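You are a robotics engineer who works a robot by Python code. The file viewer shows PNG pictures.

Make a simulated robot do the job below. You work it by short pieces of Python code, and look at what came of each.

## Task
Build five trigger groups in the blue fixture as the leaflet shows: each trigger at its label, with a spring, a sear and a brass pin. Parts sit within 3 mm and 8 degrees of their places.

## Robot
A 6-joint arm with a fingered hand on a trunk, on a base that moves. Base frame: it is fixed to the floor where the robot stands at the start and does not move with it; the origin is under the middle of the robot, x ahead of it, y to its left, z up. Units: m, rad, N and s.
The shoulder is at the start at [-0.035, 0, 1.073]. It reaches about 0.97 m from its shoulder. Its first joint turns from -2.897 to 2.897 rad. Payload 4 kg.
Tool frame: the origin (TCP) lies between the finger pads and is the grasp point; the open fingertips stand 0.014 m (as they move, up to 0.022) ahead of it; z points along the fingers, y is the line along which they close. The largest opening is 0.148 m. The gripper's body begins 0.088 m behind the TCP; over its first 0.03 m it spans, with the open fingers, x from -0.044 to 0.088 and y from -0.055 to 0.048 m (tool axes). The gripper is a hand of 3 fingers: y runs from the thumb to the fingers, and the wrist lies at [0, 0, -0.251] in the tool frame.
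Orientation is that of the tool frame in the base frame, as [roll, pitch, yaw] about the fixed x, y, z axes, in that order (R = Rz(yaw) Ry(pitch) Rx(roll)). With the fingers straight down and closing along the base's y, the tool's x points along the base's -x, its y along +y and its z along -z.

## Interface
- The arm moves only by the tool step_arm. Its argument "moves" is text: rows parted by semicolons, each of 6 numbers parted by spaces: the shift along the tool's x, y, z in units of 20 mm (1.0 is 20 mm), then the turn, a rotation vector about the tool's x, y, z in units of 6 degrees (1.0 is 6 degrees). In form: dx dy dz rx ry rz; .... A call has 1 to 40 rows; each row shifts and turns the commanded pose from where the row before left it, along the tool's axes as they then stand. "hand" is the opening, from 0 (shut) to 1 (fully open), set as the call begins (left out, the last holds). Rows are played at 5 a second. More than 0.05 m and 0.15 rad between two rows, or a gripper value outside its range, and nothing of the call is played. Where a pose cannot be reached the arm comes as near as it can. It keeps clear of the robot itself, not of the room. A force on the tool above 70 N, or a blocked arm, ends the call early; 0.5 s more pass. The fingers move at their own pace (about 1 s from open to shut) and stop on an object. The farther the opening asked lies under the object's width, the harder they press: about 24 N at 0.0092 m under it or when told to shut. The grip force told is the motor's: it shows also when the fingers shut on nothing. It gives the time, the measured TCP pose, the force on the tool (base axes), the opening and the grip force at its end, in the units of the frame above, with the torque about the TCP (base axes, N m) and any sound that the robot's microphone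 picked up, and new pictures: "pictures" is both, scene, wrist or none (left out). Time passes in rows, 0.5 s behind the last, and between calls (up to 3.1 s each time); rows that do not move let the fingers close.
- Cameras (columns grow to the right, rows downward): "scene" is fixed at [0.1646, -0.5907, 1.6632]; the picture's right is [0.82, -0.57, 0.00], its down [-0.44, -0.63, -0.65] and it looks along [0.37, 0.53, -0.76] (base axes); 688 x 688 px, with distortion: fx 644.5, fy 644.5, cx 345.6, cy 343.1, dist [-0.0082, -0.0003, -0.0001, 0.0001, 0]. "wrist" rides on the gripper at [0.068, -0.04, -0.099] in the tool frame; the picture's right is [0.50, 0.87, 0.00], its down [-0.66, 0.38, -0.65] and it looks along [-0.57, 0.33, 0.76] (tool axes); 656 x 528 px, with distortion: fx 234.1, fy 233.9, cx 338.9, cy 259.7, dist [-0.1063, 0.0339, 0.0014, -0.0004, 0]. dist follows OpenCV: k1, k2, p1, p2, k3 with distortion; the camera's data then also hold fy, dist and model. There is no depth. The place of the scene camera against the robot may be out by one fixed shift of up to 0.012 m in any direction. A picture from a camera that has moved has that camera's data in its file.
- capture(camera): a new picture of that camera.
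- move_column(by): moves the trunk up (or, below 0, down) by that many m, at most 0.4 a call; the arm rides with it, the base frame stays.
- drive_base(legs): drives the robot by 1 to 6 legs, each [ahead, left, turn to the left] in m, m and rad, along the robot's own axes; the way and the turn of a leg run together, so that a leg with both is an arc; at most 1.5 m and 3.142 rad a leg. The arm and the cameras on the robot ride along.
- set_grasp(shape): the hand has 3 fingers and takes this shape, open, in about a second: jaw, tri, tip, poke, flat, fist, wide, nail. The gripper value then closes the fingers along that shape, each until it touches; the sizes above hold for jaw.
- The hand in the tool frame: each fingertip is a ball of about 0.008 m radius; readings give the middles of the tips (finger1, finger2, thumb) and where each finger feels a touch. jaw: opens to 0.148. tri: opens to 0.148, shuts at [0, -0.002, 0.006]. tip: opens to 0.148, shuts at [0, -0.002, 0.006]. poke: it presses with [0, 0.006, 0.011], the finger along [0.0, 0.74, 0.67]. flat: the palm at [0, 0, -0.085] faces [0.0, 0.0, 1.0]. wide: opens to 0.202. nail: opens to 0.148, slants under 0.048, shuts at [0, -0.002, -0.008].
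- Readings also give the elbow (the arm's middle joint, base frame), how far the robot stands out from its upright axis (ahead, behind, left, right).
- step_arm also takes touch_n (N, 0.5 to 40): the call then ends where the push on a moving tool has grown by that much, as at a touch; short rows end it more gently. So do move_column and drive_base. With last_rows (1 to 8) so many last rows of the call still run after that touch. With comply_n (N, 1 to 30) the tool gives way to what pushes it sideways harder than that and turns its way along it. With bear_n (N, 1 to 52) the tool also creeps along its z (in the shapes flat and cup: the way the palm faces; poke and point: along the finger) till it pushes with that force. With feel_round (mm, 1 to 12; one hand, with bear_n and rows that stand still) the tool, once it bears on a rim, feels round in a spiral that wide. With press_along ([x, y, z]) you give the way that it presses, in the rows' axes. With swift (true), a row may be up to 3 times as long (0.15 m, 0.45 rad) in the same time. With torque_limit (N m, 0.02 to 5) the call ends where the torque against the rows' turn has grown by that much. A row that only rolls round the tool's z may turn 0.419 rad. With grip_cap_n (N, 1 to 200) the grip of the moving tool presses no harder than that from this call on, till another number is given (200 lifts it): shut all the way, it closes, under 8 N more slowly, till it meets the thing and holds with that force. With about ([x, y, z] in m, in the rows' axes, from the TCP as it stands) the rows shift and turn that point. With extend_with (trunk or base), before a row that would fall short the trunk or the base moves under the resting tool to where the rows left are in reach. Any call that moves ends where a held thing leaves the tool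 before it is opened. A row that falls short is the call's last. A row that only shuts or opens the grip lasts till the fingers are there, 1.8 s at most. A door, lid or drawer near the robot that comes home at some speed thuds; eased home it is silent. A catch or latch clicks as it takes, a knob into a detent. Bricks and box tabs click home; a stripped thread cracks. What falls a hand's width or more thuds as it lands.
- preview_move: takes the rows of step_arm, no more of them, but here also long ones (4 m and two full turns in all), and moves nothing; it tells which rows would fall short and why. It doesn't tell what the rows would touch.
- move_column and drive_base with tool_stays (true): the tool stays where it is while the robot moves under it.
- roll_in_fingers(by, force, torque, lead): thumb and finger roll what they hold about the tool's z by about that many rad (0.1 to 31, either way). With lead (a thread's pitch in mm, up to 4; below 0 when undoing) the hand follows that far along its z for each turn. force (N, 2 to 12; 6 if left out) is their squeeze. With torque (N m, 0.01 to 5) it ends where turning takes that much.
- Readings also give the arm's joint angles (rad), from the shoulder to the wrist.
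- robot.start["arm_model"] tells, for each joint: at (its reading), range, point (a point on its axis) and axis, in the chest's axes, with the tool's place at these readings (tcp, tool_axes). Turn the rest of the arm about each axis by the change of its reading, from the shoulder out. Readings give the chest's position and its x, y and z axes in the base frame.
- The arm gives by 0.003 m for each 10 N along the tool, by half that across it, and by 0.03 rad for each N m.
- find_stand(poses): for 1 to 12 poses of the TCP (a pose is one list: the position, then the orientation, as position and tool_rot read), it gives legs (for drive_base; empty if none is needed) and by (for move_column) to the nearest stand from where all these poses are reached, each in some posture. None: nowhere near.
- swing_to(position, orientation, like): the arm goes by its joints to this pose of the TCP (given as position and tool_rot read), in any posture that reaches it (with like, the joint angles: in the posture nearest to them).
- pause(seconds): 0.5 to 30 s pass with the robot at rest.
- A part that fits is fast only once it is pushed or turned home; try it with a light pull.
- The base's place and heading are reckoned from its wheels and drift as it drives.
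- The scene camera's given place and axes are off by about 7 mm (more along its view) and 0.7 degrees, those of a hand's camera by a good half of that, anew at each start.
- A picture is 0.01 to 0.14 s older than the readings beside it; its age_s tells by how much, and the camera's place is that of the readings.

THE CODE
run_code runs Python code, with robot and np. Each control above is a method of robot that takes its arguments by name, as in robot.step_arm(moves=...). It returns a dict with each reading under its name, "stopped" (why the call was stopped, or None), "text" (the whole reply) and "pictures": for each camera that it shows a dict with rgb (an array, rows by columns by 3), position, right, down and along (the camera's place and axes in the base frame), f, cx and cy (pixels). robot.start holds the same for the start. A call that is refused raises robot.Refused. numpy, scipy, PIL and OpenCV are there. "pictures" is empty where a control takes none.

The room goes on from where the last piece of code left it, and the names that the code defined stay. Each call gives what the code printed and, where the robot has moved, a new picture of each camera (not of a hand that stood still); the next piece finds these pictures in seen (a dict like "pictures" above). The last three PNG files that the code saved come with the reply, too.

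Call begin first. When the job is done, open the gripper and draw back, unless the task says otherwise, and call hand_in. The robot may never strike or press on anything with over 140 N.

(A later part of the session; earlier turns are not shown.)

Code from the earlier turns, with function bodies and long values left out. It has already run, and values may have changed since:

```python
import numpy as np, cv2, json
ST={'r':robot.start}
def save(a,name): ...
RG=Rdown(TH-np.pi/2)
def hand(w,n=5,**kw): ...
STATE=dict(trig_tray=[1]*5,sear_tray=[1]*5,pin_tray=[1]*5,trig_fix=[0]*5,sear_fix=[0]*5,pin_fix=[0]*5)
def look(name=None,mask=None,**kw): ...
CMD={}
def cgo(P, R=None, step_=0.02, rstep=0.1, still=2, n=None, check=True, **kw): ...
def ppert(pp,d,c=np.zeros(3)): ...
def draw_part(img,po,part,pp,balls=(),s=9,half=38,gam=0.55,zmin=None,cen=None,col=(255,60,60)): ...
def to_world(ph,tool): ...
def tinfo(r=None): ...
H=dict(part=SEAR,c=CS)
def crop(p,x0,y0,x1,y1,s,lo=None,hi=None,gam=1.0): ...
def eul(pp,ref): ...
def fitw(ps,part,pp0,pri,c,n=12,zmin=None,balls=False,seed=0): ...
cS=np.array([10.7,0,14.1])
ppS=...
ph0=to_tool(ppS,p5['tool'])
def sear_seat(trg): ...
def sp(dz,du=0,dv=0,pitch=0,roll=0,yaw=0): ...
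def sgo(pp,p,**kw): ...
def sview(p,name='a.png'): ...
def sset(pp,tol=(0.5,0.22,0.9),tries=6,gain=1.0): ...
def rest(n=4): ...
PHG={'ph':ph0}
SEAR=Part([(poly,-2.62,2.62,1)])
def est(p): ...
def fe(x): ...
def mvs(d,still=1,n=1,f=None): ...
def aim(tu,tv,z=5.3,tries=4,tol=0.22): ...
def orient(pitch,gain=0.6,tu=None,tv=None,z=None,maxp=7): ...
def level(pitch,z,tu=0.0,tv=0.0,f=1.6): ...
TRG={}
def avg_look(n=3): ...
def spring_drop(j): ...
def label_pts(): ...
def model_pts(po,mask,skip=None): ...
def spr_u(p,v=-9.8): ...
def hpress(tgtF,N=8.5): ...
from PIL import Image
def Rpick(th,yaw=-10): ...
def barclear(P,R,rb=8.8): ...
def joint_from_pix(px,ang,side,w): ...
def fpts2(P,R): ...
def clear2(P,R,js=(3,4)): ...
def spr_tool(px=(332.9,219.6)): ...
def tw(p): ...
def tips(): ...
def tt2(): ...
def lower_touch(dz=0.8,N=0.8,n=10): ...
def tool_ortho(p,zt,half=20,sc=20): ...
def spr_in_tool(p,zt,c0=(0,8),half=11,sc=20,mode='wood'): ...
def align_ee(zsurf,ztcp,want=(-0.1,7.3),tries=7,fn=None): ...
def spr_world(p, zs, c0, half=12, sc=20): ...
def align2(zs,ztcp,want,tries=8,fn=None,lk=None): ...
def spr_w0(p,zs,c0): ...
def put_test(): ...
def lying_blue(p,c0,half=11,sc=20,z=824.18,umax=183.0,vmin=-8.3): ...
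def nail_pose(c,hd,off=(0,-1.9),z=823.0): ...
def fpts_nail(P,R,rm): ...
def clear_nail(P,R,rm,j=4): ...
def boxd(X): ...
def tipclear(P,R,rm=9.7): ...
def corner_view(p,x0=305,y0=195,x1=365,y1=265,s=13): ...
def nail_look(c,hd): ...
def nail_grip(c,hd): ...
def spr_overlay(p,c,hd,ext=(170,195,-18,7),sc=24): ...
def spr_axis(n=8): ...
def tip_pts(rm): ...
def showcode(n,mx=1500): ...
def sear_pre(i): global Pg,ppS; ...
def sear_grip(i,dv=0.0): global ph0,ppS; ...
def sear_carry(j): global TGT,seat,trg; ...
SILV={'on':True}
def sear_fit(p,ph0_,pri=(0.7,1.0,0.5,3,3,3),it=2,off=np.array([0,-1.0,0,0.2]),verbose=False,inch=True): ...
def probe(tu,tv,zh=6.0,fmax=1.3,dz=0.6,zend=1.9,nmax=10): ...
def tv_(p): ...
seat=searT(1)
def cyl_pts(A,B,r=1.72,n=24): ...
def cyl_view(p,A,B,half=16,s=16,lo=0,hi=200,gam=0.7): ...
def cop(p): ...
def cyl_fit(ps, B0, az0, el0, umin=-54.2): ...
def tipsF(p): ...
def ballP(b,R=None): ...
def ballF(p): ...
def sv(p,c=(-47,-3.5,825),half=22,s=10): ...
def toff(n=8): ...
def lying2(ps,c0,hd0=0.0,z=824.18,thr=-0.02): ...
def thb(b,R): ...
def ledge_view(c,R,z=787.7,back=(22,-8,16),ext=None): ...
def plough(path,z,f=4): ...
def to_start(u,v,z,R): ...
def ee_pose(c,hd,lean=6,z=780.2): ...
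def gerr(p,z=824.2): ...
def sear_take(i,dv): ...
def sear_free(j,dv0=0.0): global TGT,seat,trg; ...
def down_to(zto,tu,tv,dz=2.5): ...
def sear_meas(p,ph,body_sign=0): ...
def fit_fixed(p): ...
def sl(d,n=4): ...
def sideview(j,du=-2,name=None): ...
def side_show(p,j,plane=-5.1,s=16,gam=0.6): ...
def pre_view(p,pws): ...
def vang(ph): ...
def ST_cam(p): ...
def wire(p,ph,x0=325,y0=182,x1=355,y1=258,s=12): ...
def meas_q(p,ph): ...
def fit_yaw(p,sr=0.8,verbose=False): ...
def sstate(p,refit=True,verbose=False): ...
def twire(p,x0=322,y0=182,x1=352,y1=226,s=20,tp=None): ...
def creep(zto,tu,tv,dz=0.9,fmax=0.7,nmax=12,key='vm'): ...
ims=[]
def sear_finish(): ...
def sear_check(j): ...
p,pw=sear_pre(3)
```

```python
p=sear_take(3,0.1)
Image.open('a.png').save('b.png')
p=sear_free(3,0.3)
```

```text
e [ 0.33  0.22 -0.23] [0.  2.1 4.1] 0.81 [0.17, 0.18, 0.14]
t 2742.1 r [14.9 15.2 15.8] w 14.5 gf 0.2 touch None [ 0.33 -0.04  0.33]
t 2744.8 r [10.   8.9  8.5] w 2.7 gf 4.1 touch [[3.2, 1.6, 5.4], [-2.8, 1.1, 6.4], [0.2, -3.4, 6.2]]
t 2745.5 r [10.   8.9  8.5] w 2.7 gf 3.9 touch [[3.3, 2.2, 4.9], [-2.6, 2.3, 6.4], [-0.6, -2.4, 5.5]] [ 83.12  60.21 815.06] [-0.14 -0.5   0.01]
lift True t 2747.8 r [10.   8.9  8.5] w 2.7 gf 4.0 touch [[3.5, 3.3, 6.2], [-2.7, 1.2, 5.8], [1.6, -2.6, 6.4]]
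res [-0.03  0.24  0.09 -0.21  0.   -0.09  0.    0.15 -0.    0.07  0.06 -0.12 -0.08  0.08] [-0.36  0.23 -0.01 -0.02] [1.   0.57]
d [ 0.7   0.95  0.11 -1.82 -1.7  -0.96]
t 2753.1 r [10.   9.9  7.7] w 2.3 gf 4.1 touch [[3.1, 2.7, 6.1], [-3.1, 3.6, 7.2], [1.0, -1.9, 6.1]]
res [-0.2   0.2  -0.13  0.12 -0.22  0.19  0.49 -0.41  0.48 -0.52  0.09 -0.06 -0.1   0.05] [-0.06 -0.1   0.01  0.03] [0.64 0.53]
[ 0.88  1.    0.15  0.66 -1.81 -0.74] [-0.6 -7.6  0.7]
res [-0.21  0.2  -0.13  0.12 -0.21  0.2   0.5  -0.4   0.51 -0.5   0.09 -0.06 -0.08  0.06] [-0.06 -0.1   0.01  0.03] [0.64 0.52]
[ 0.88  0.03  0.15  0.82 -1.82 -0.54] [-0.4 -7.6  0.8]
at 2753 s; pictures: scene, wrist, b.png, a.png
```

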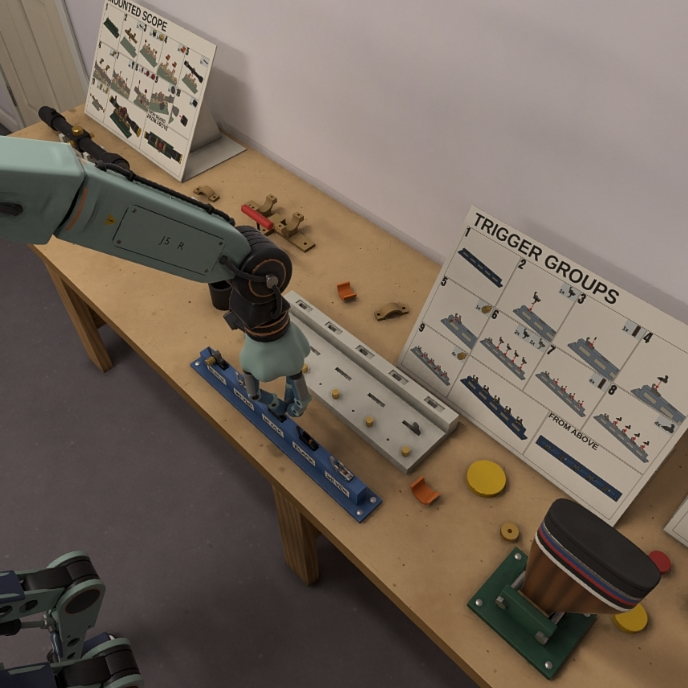

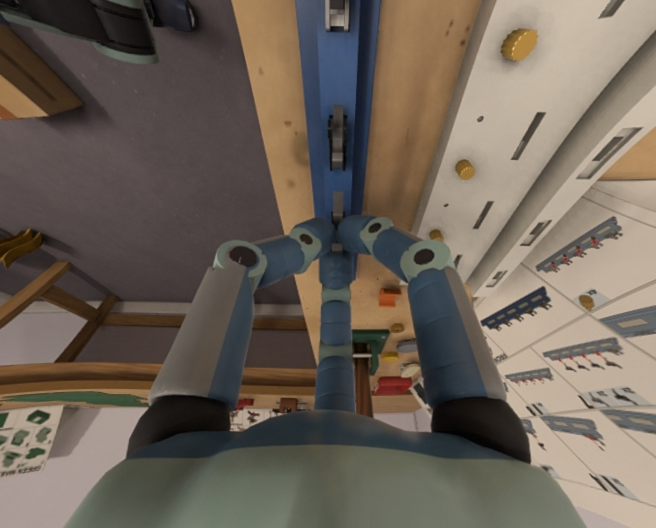

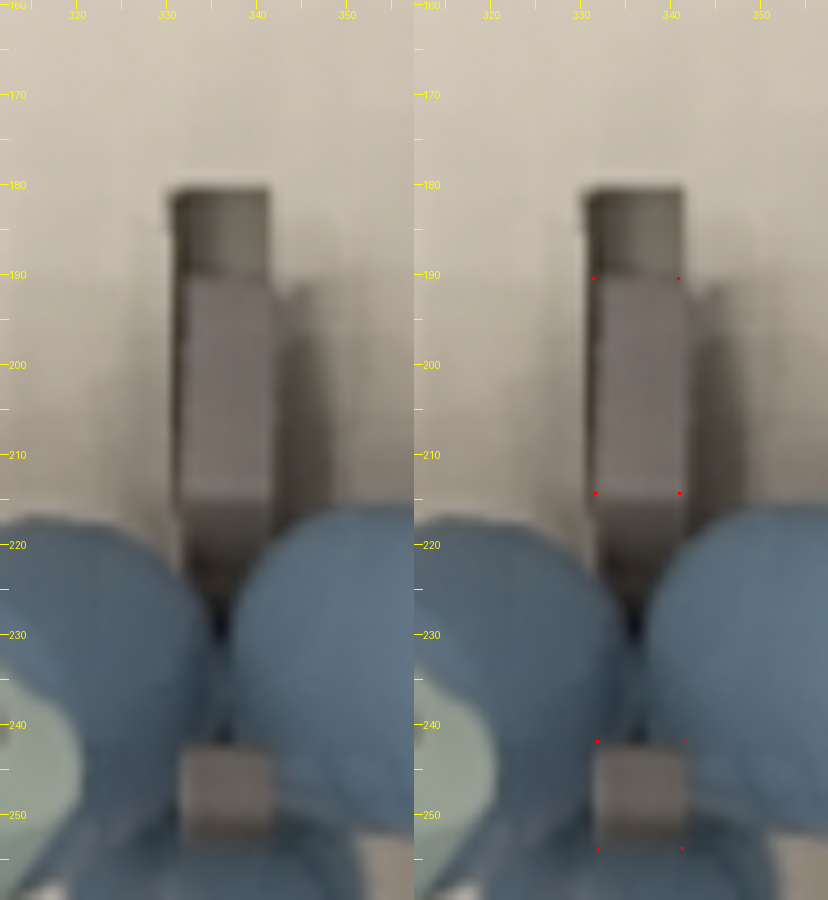

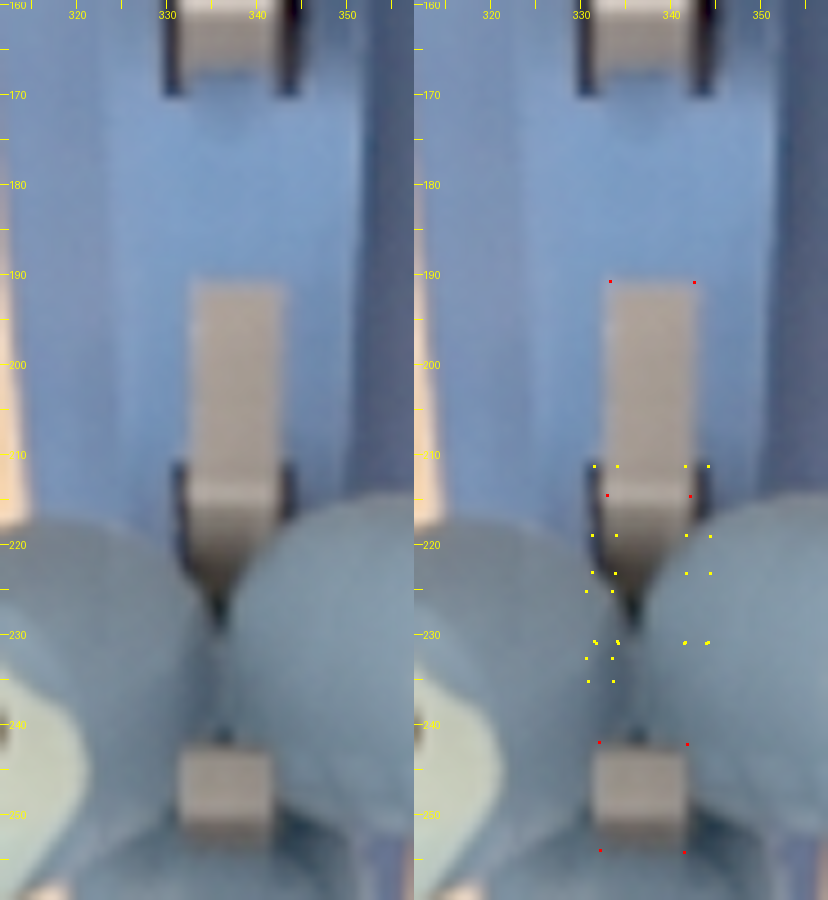

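```python
def sear_approach():
    global p
    H['ph']=ppert(H['ph'],np.zeros(6),cS); PHG['ph']=ppert(ph0,np.array([0.3,1.3,0,0,0,0.]),cS); SILV['silver']=False
    fit_yaw(p,0.6,True); PHG['ph']=H['ph']; SILV['on']=3; print(eul(to_world(H['ph'],p['tool']),seat).round(1),round(vang(H['ph']),1))
    sgo(sp(35,-38,0.8,pitch=-5),p,still=3); p=avg_look(4); fit_yaw(p,0.4,True); PHG['ph']=H['ph']; print(eul(to_world(H['ph'],p['tool']),seat).round(1)); z1=sview(p)[:,414:]
    sgo(sp(32,0,0.9,pitch=-5),p,still=2,step_=0.01)
    p,e=sset(sp(29,0,0.8,pitch=-5),tries=4,gain=0.7,tol=(0.7,0.35,1.2)); print(e.round(2),tinfo())
    save(np.hstack([z1,sview(p)]),'a.png')
sear_approach()
```

```text
res [-0.18  0.02 -0.05  0.08  0.01  0.04  0.02 -0.19  0.09] [-0.14 -0.05  0.03  0.04] d [ 0.69 -0.09  0.02  0.03 -1.78 -1.  ]
[-0.8 -7.6  0.1] -1.0
res [-0.16 -0.05  0.03  0.01  0.09  0.07 -0.02 -0.09  0.01] [-0.12  0.06 -0.08  0.17] d [ 0.01 -0.02 -0.04 -0.   -0.37 -0.26]
[-0.6 -5.6  0.1]
  pocket [ 0.08  1.63 33.64] hole [ 0.02  2.11 32.81] v nose 2.61 head 1.69 ypr [-2.1 -3.6  0.4] Fz 0.2
  pocket [-0.7   0.82 30.64] hole [-0.76  1.38 29.76] v nose 1.96 head 0.94 ypr [-2.5 -3.9  0.3] Fz -1.5
  pocket [-0.11  0.07 30.42] hole [-0.16  0.65 29.59] v nose 1.25 head 0.18 ypr [-2.6 -3.7  0.4] Fz -0.3
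[ 0.25  0.14 -0.58] t 2756.4 r [ 9.5 10.4  7.7] w 2.1 gf 3.5 touch [[2.4, 2.7, 6.1], [-2.4, 3.2, 6.5], [1.0, -2.5, 5.2]]
at 2756 s; pictures: scene, wrist, a.png
```

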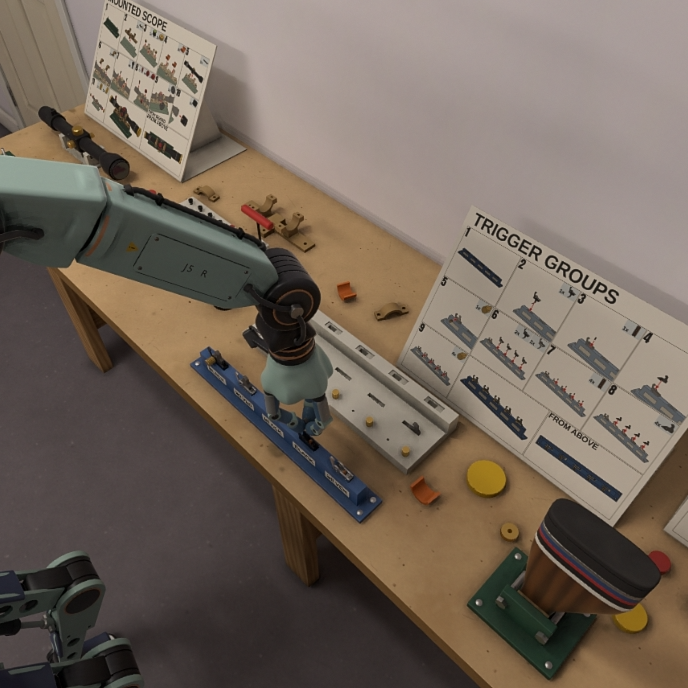

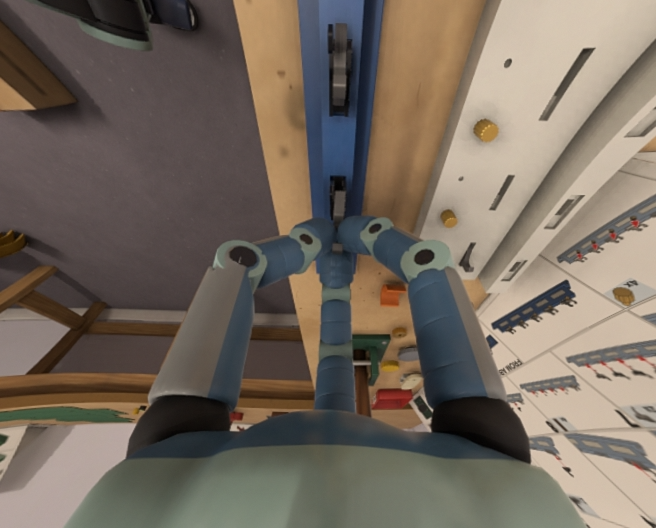

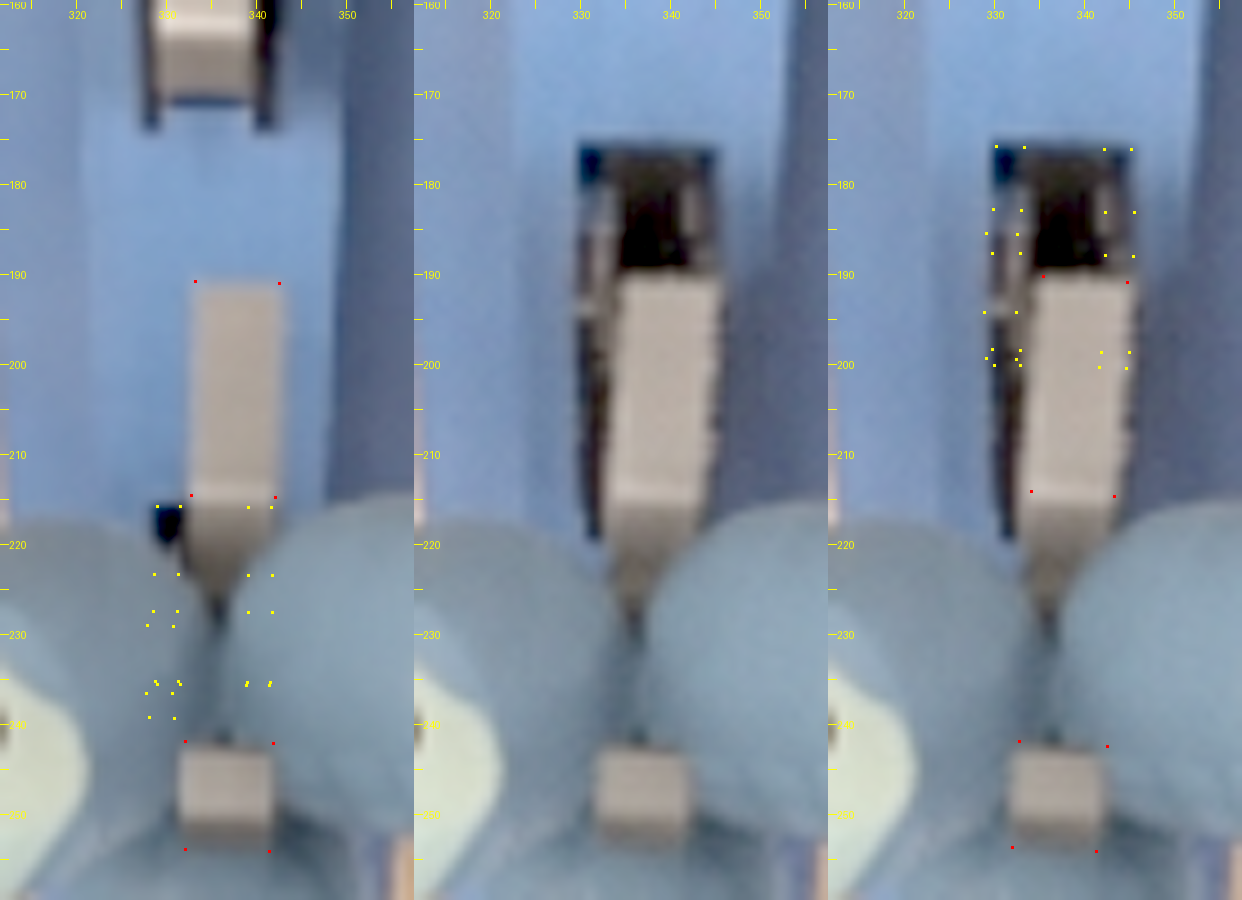

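```python
p,x=orient(-5,gain=0.7,tu=0,tv=0.9,z=29)
ok=down_to(14.2,0,1.0,dz=3)
p=avg_look(3); x=est(p); print(ok,fe(x),SILV['d'].round(2),tinfo()); save(twire(p),'a.png')
```

```text
orient u 0.11 v 0.36 z 29.34 | vp 0.30 head 0.25 mid 0.51 nose 0.65 pitch -4.4 tcp [ 71.75  -0.7  879.56] [-0.7 -4.4  0.4] [-2.52  0.84]
down True u -0.01 v 0.54 z 25.99 | vp 0.45 head 0.42 mid 0.70 nose 0.86 pitch -4.7 tcp [ 71.57  -0.55 876.23] [-0.9 -4.7  0.3]
down True u -0.06 v 0.40 z 22.40 | vp 0.22 head 0.20 mid 0.72 nose 1.00 pitch -4.1 tcp [ 71.83  -0.48 872.68] [-1.7 -4.1  0.5]
down True u -0.71 v 0.76 z 19.76 | vp 0.60 head 0.58 mid 1.05 nose 1.30 pitch -4.5 tcp [ 71.02   0.24 869.97] [-1.5 -4.5  0.5]
down True u 0.30 v 0.03 z 16.95 | vp -0.14 head -0.14 mid 0.32 nose 0.57 pitch -4.6 tcp [ 72.    -0.51 867.18] [-1.5 -4.6  0.4]
down True u 0.17 v -0.02 z 14.36 | vp -0.22 head -0.21 mid 0.30 nose 0.58 pitch -4.4 tcp [ 71.92  -0.53 864.6 ] [-1.7 -4.4  0.5]
True u 0.18 v -0.04 z 14.39 | vp -0.27 head -0.23 mid 0.30 nose 0.59 pitch -4.4 tcp [ 71.92  -0.53 864.59] [-0.23 -0.66  0.06  0.11  1.76 -3.57] t 2762.6 r [ 9.5 10.   8.9] w 3.5 gf 4.2 touch [[3.3, 3.1, 5.7], [-3.4, 3.7, 5.6], [0.4, -2.2, 5.7]]
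at 2763 s; pictures: scene, wrist, a.png
```

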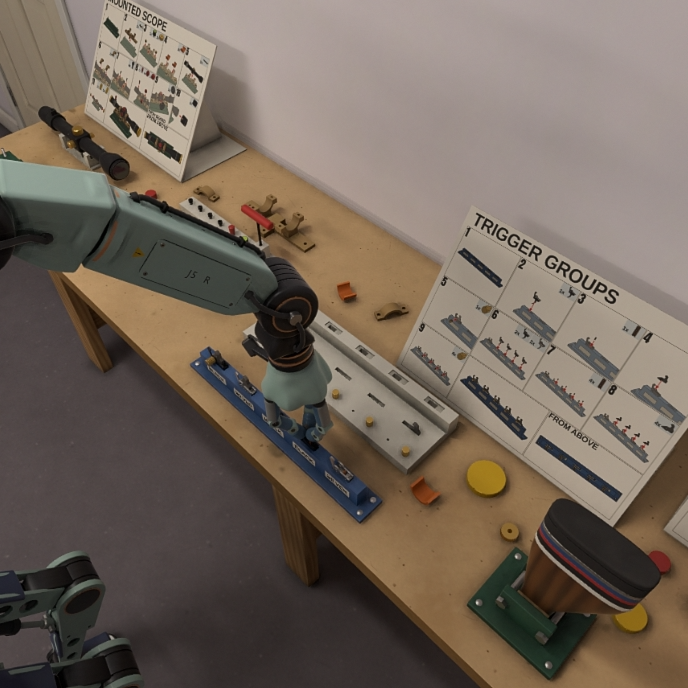

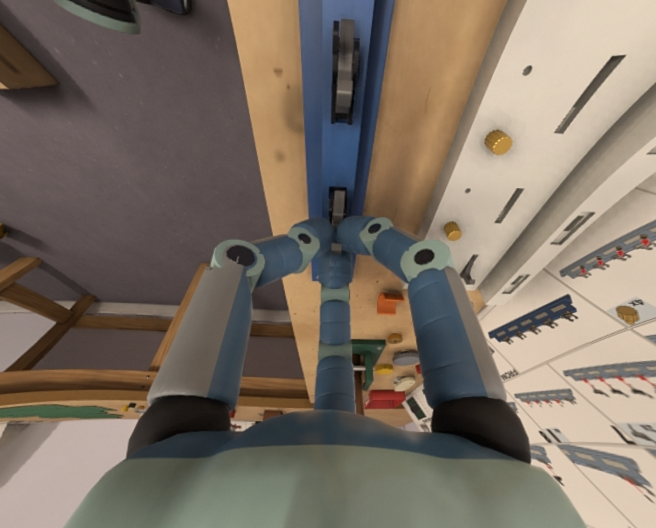

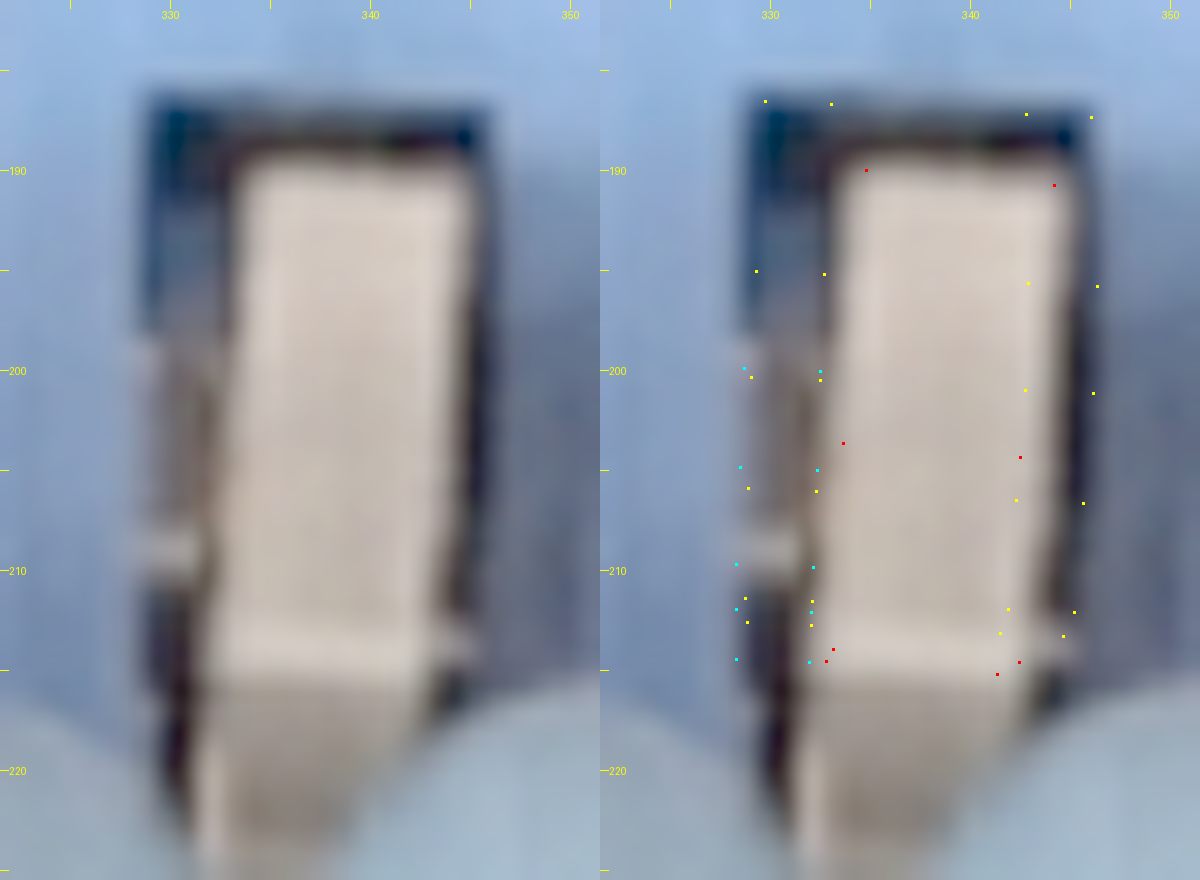

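```python
p,x=orient(-5,gain=0.6,tu=0,tv=0.0,z=13.8); print(SILV['d'].round(2))
ok,p=creep(8.0,0.0,-0.05); print(ok); save(twire(p),'a.png')
```

```text
orient u 0.35 v -0.36 z 13.17 | vp -0.43 head -0.44 mid -0.22 nose -0.10 pitch -4.2 tcp [ 72.09  -0.6  863.42] [-0.7 -4.2  0.2] [-2.43  0.24]
[-0.21 -0.76  0.02  0.28  2.31 -3.49]
True u 0.40 z 12.26 vp -0.38 vm -0.20 vn -0.07 vh -0.47 pitch -4.3 tcp [ 72.13  -0.6  862.47] [0.1 0.1 0. ] [ 2.2 -3.5]
True u -0.03 z 11.33 vp 0.72 vm 1.10 vn 1.29 vh 0.78 pitch -5.0 tcp [ 71.39   0.14 861.49] [-0.2  0.4 -0.2] [ 1.5 -4. ]
True u -0.18 z 10.48 vp 0.90 vm 1.06 vn 1.15 vh 0.89 pitch -4.9 tcp [ 71.14   0.12 860.61] [0.3 0.2 0.7] [ 1.7 -3.3]
False
at 2769 s; pictures: scene, wrist, a.png
```

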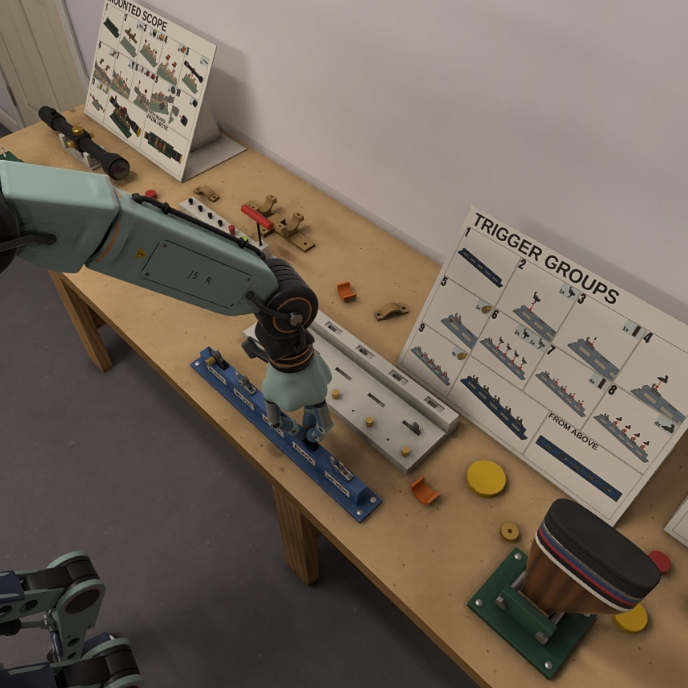

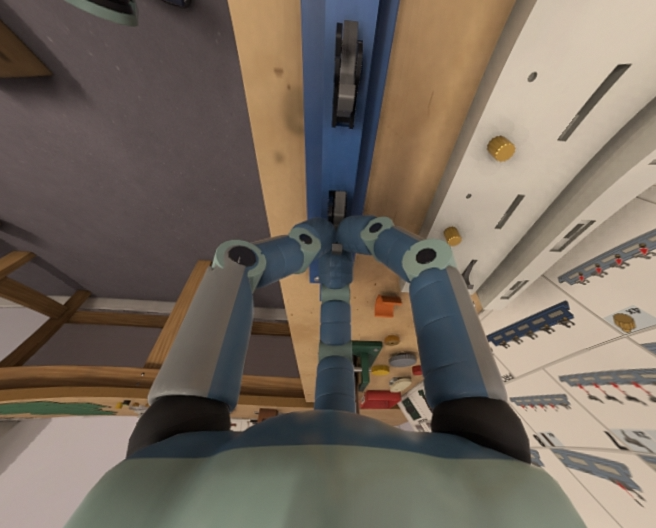

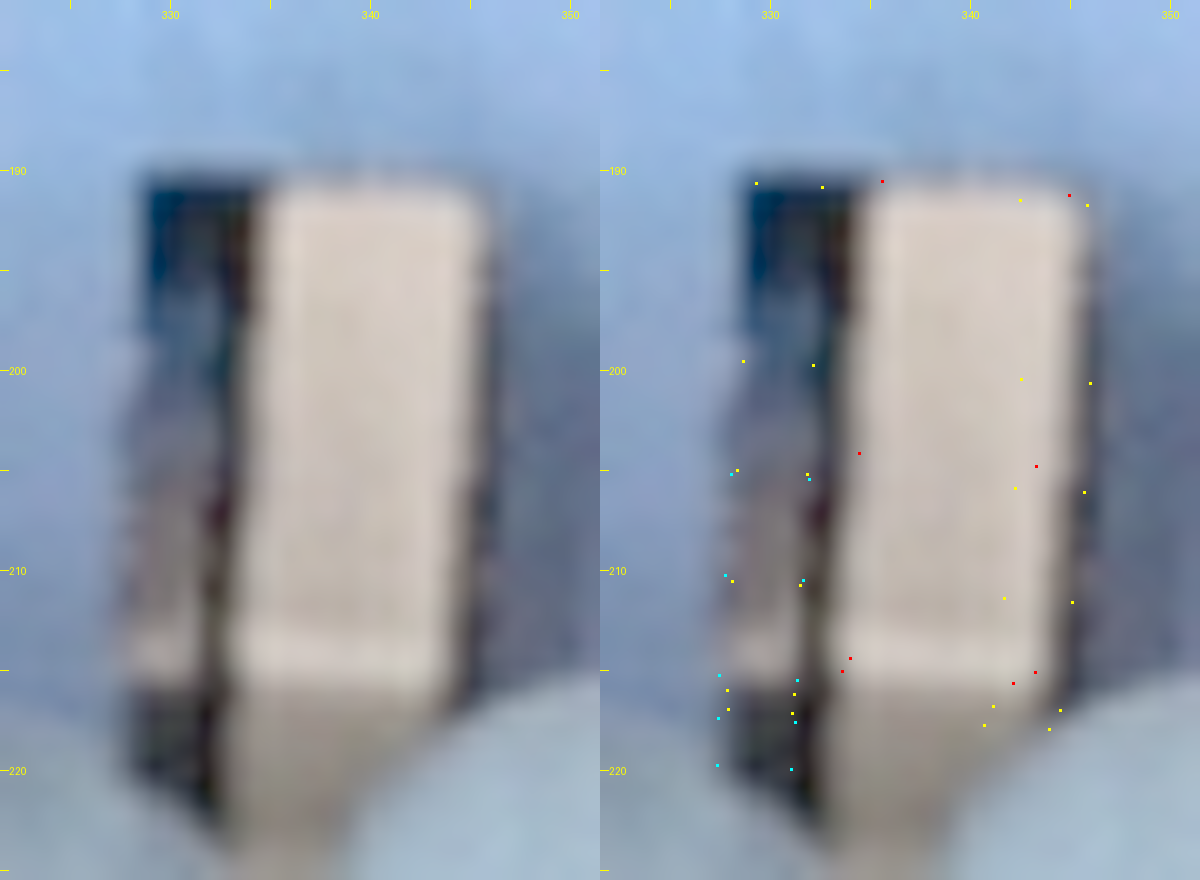

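```python
p,x,f=sl((0,0,2.2)); p,x,f=sl((0,-0.3,0)); print(fe(x))
if x['vm']>0.5: p,x,f=sl((0,-0.3,0)); print(fe(x))
def creep(zto,tu,tv,dz=0.9,fmax=0.7,nmax=12,key='vm',dead=0.3,zhold=None):
    p=look(); x=est(p); f0=rest(4); p0=SILV['d'][4] if SILV['on']==3 else 0
    for k in range(nmax):
        ev=tv-x[key]; eu=tu-x['u']
        hold=zhold is not None and abs(ev)>0.55 and zhold[0]<x['z']<zhold[1]
        d=(np.clip(eu,-0.8,0.8)*0.4*(abs(eu)>0.25),np.clip(ev,-0.6,0.6)*0.5*(abs(ev)>dead),0 if hold else -dz)
        ok=mvs(d,still=0,n=1,f=3.0); f=rest(3)-f0*0.5; p=look(); x=est(p)
        print(ok,'u %.2f z %.2f vp %.2f vm %.2f vn %.2f vh %.2f pitch %.1f tcp %s'%(x['u'],x['z'],x['vp'],x['vm'],x['vn'],x['vh'],x['pitch'],x['tcp'].round(2)),f.round(1),SILV['d'][-2:].round(1))
        if x['z']<zto: return True,p
        if not ok or f[2]>fmax or (SILV['on']==3 and SILV['d'][4]-p0>2.0): return False,p
    return False,p
save(twire(p),'a.png')
```

```text
(0, 0, 2.2) True u -0.09 v 0.81 z 12.89 pitch -4.9 tcp [ 71.37   0.03 863.09] [-0.41  0.14  0.01] [-2.44  0.27]
(0, -0.3, 0) True u -0.07 v 1.17 z 12.90 pitch -5.5 tcp [ 71.37   0.02 863.09] [-0.16 -0.03 -0.09] [-2.44  0.18]
u -0.07 v 1.17 z 12.90 | vp 1.37 head 1.27 mid 0.94 nose 0.75 pitch -5.5 tcp [ 71.37   0.02 863.09]
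(0, -0.3, 0) True u 0.14 v 1.07 z 12.99 pitch -4.2 tcp [ 71.38   0.02 863.1 ] [ 0.01 -0.05  0.09] [-2.41  0.3 ]
u 0.14 v 1.07 z 12.99 | vp 0.65 head 0.86 mid 1.55 nose 1.95 pitch -4.2 tcp [ 71.38   0.02 863.1 ]
at 2774 s; pictures: scene, wrist, a.png
```

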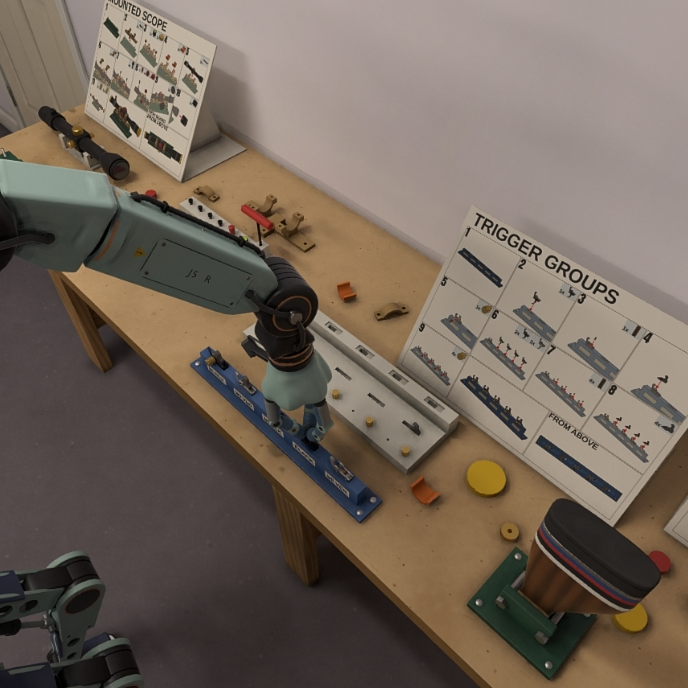

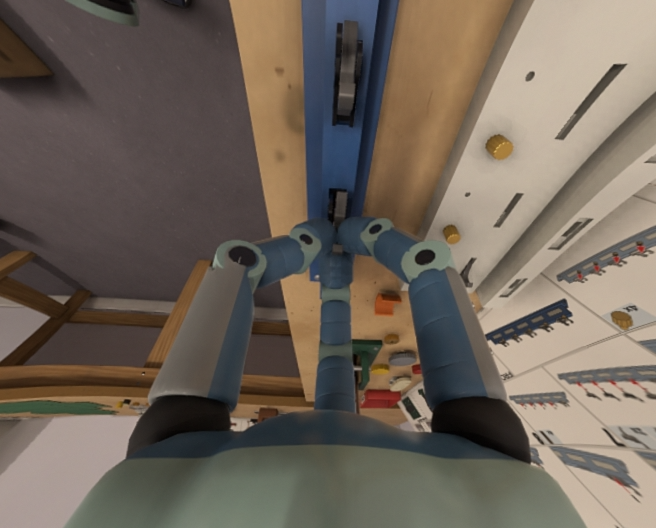

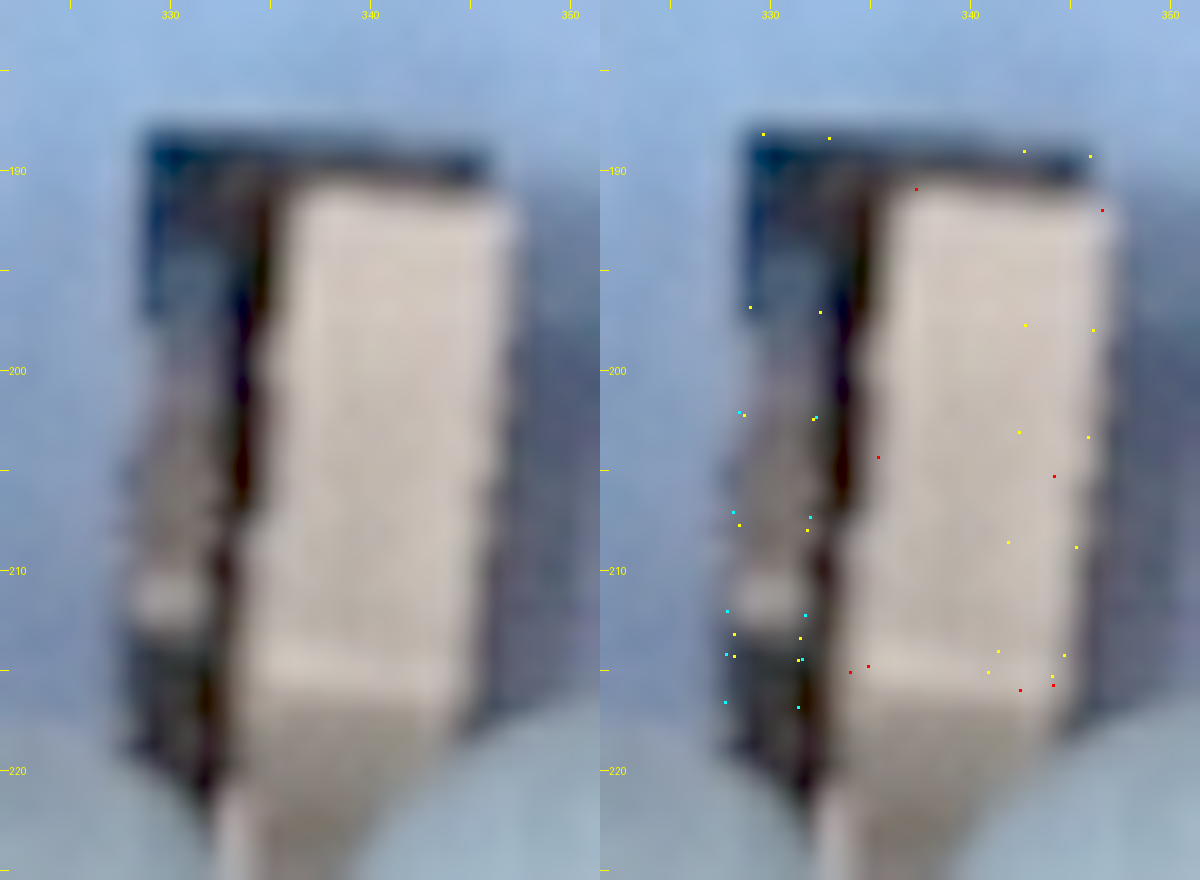

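```python
ok,p=creep(8.0,0.0,-0.05,zhold=(10.5,15),nmax=14); print(ok); save(twire(p),'a.png')
```

```text
True u -0.15 z 12.88 vp -0.11 vm -0.04 vn 0.02 vh -0.16 pitch -4.4 tcp [ 71.2   -1.43 863.01] [ 0.2  0.2 -0.3] [ 2.2 -3. ]
True u -0.24 z 12.84 vp -0.19 vm 0.01 vn 0.12 vh -0.20 pitch -4.7 tcp [ 71.19  -1.4  863.  ] [ 0.3 -0.2 -0.1] [ 1.8 -3.4]
True u -0.09 z 11.61 vp -0.35 vm -0.08 vn 0.08 vh -0.36 pitch -5.1 tcp [ 71.23  -1.53 861.69] [-0.1  0.1 -0. ] [ 1.4 -3.6]
True u -0.36 z 10.82 vp -0.60 vm -0.91 vn -1.04 vh -0.69 pitch -5.5 tcp [ 71.14  -1.42 861.  ] [0.2 0.2 0. ] [ 1.  -1.7]
True u 0.71 z 10.43 vp -0.11 vm -0.09 vn -0.04 vh -0.22 pitch -5.6 tcp [ 72.19  -0.81 860.7 ] [0.2 0.1 0.2] [ 0.9 -2.9]
True u 0.21 z 9.65 vp 0.46 vm 0.59 vn 0.67 vh 0.43 pitch -6.0 tcp [ 71.56  -0.02 859.87] [ 0.4  0.  -0.1] [ 0.4 -3.2]
True u -0.62 z 8.60 vp -0.14 vm 0.63 vn 1.03 vh -0.09 pitch -5.1 tcp [ 70.76  -0.77 858.81] [-0.  -0.3  0. ] [ 1.4 -5.3]
True u -0.03 z 7.64 vp -0.73 vm -0.02 vn 0.33 vh -0.64 pitch -5.6 tcp [ 71.36  -1.48 857.89] [0.5 0.1 0.2] [ 0.9 -5. ]
True
at 2787 s; pictures: scene, wrist, a.png
```

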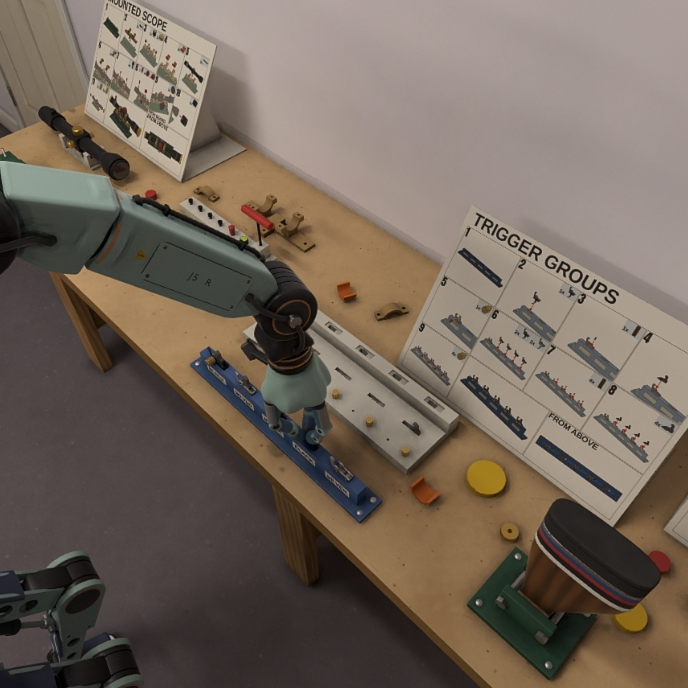

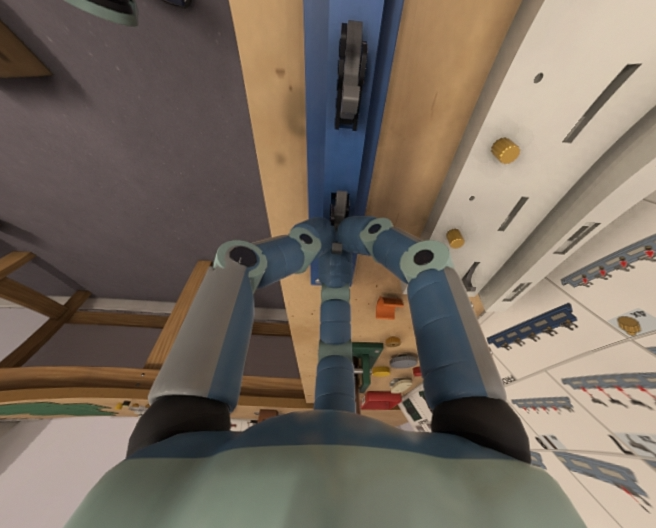

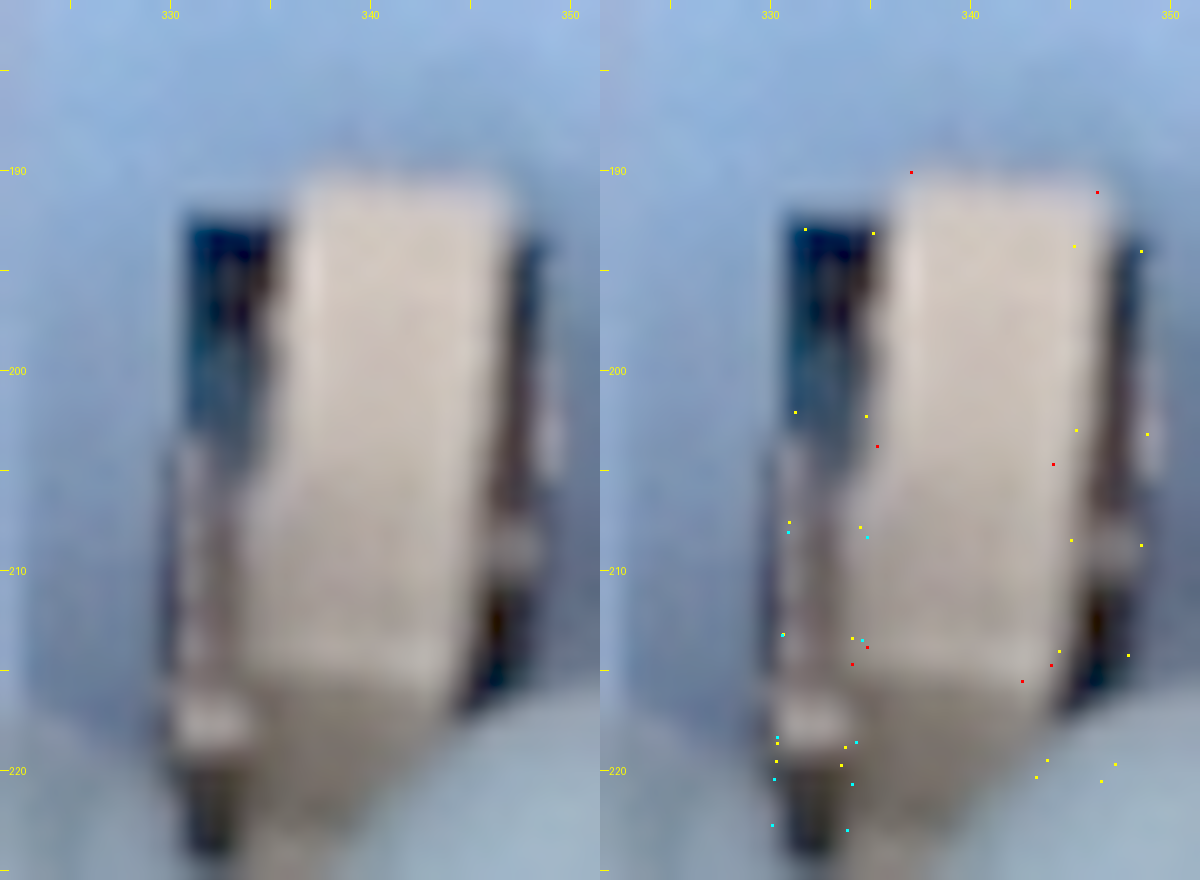

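```python
for k in range(3):
    p,x=orient(13,gain=0.3,tu=0,tv=0.05,z=6.8); print(SILV['d'].round(2))
z1=sview(p)[:,414:]
x=aim(0.0,0.05,z=6.0,tries=4,tol=0.3); print(fe(x),SILV['d'].round(2))
ok,p=creep(2.5,0.0,0.05,dz=0.6,key='vp',zhold=(3.9,5.6)); print(ok); save(np.hstack([z1[:880],twire(p)]),'a.png')
```

```text
orient u -0.19 v -0.25 z 6.73 | vp -0.13 head -0.20 mid -0.38 nose -0.49 pitch 1.0 tcp [ 74.04  -0.77 857.53] [0.8 1.  0. ] [-0.83 -0.25]
[-0.4  -0.29 -0.11  0.26  0.67 -3.3 ]
orient u 0.30 v -0.18 z 7.73 | vp -0.21 head -0.20 mid -0.13 nose -0.09 pitch 7.9 tcp [ 77.31  -0.7  858.69] [-0.3  7.9  0. ] [0.67 0.18]
[-0.38 -0.39 -0.1   0.26  0.48 -3.92]
orient u 0.95 v 0.17 z 7.05 | vp 0.11 head 0.13 mid 0.25 nose 0.33 pitch 12.7 tcp [ 79.97  -0.3  857.94] [-0.5 12.7 -0.1] [-0.6   0.11]
[-0.43 -0.47 -0.11  0.22  0.09 -4.09]
u 0.91 v 0.61 z 6.08 | vp 0.33 head 0.44 mid 0.96 nose 1.27 pitch 13.5 tcp [ 79.94  -0.31 856.97] [-0.18 -0.22 -0.08  0.37  0.94 -5.67]
True u 0.03 z 5.10 vp 0.07 vm -0.09 vn -0.18 vh 0.06 pitch 13.4 tcp [ 78.99  -1.03 855.96] [0.1 0.1 0.2] [ 0.9 -3.1]
True u 0.07 z 3.82 vp 0.05 vm 0.15 vn 0.20 vh 0.08 pitch 13.5 tcp [ 79.04  -1.04 854.7 ] [0.1 0.2 0.1] [ 1. -4.]
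True u 0.11 z 3.77 vp -0.22 vm 0.52 vn 0.88 vh -0.11 pitch 13.2 tcp [ 79.04  -1.05 854.68] [ 0.  -0.1 -0.3] [ 0.6 -6. ]
True u 0.56 z 3.33 vp 0.05 vm 0.49 vn 0.71 vh 0.10 pitch 11.9 tcp [ 79.28  -0.59 854.27] [ 0.  -0.1  0.3] [-0.6 -5. ]
True u 0.65 z 2.31 vp -0.03 vm 0.41 vn 0.62 vh 0.04 pitch 12.0 tcp [ 79.38  -0.61 853.25] [ 0.  -0.1 -0.2] [-0.6 -5. ]
True
at 2801 s; pictures: scene, wrist, a.png
```

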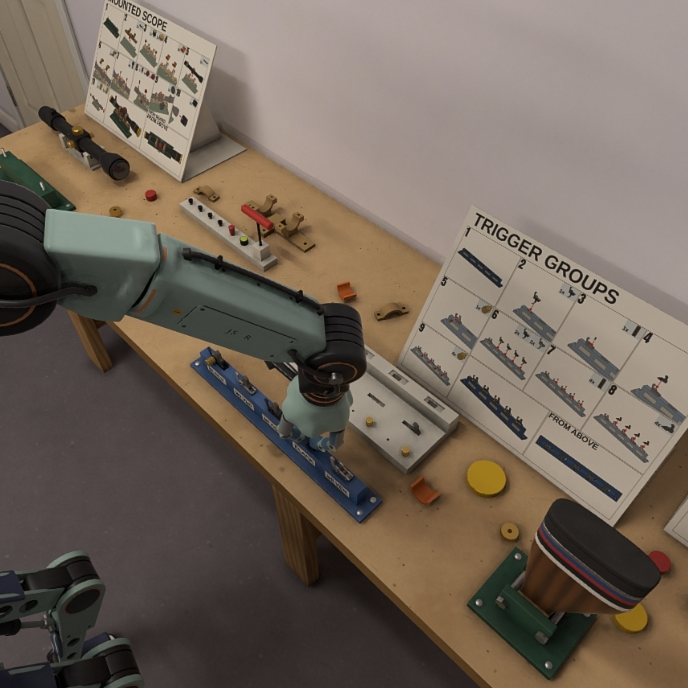

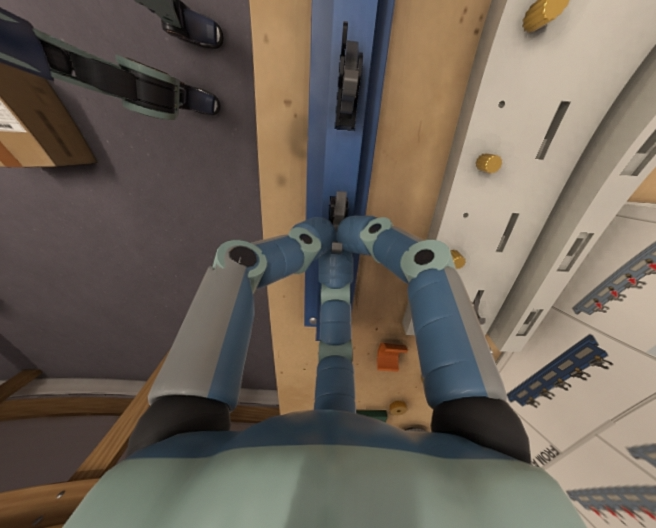

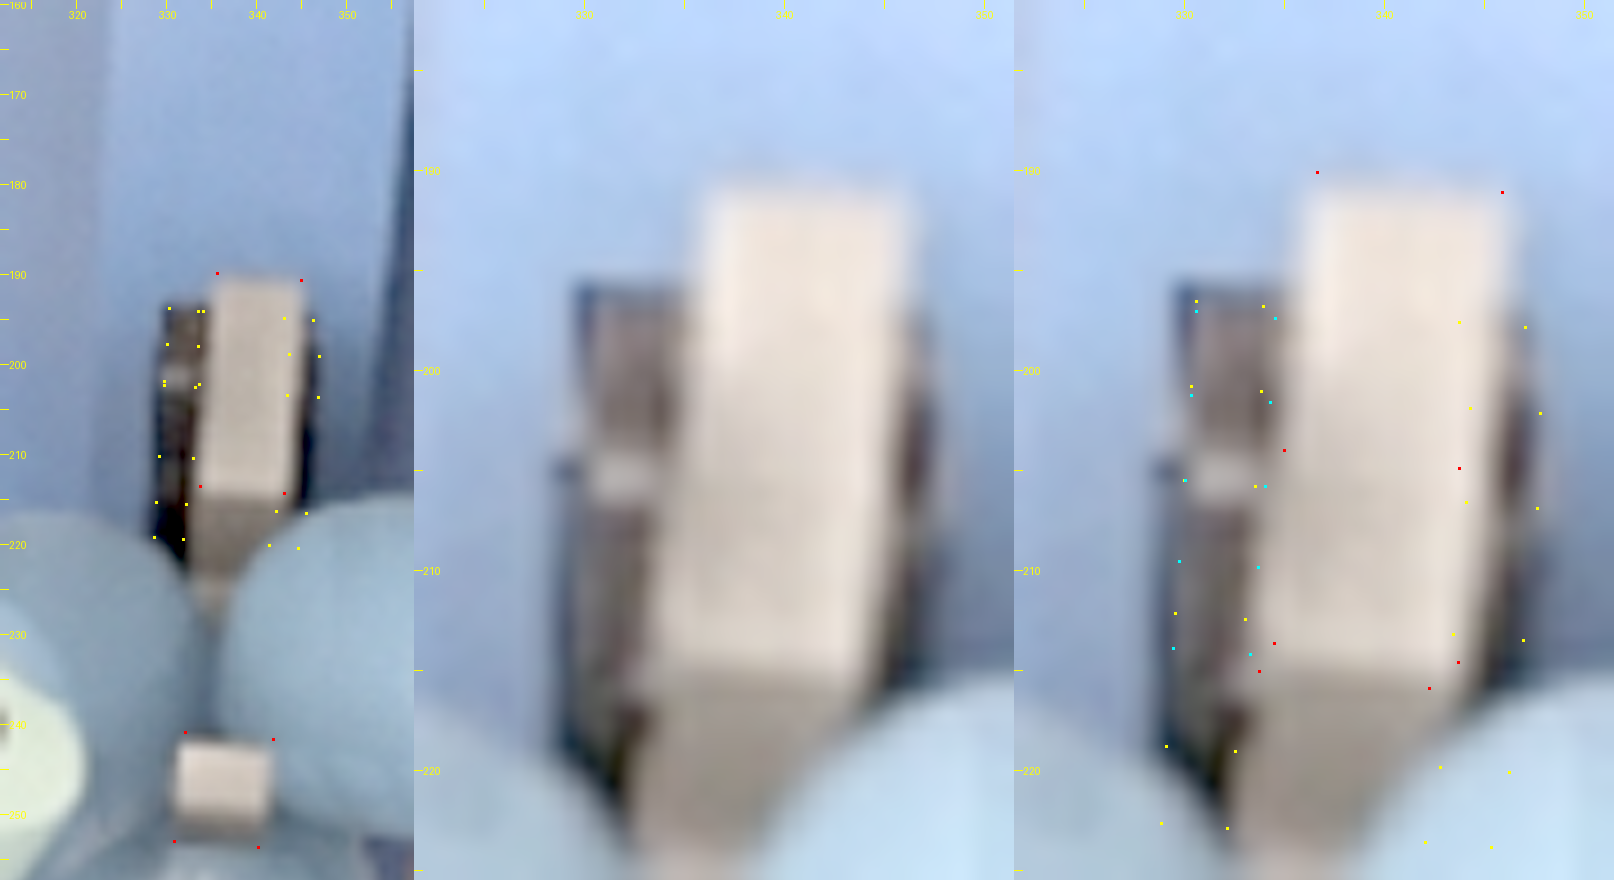

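```python
ims=[]
for pit,z in [(8.5,2.0),(4.5,1.5),(1,1.0)]:
    ok,p,x=level(pit,z,tu=0.1); ims.append(sview(p)[:,414:]); print(SILV['d'].round(2))
    if not ok: break
save(np.hstack(ims),'a.png')
```

```text
level free u 0.19 v -0.43 z 2.59 | vp -0.67 head -0.61 mid -0.10 nose 0.19 pitch 8.9 tcp [ 77.66  -1.26 853.59] [ 0.07  0.19 -0.15]
[-0.33 -0.29 -0.12  0.36 -0.16 -5.48]
level free u 0.22 v 0.24 z 0.51 | vp 0.06 head 0.10 mid 0.50 nose 0.72 pitch 4.5 tcp [ 75.82  -0.54 851.41] [-0.06 -0.04 -0.34]
[-0.26 -0.31 -0.07  0.27 -0.28 -5.  ]
level free u 0.12 v -0.21 z 1.12 | vp -0.30 head -0.30 mid -0.06 nose 0.07 pitch 1.2 tcp [ 74.    -0.91 851.86] [ 0.24  0.3  -0.27]
[ 0.05 -0.31 -0.04  0.44  0.55 -4.37]
at 2807 s; pictures: scene, wrist, a.png
```

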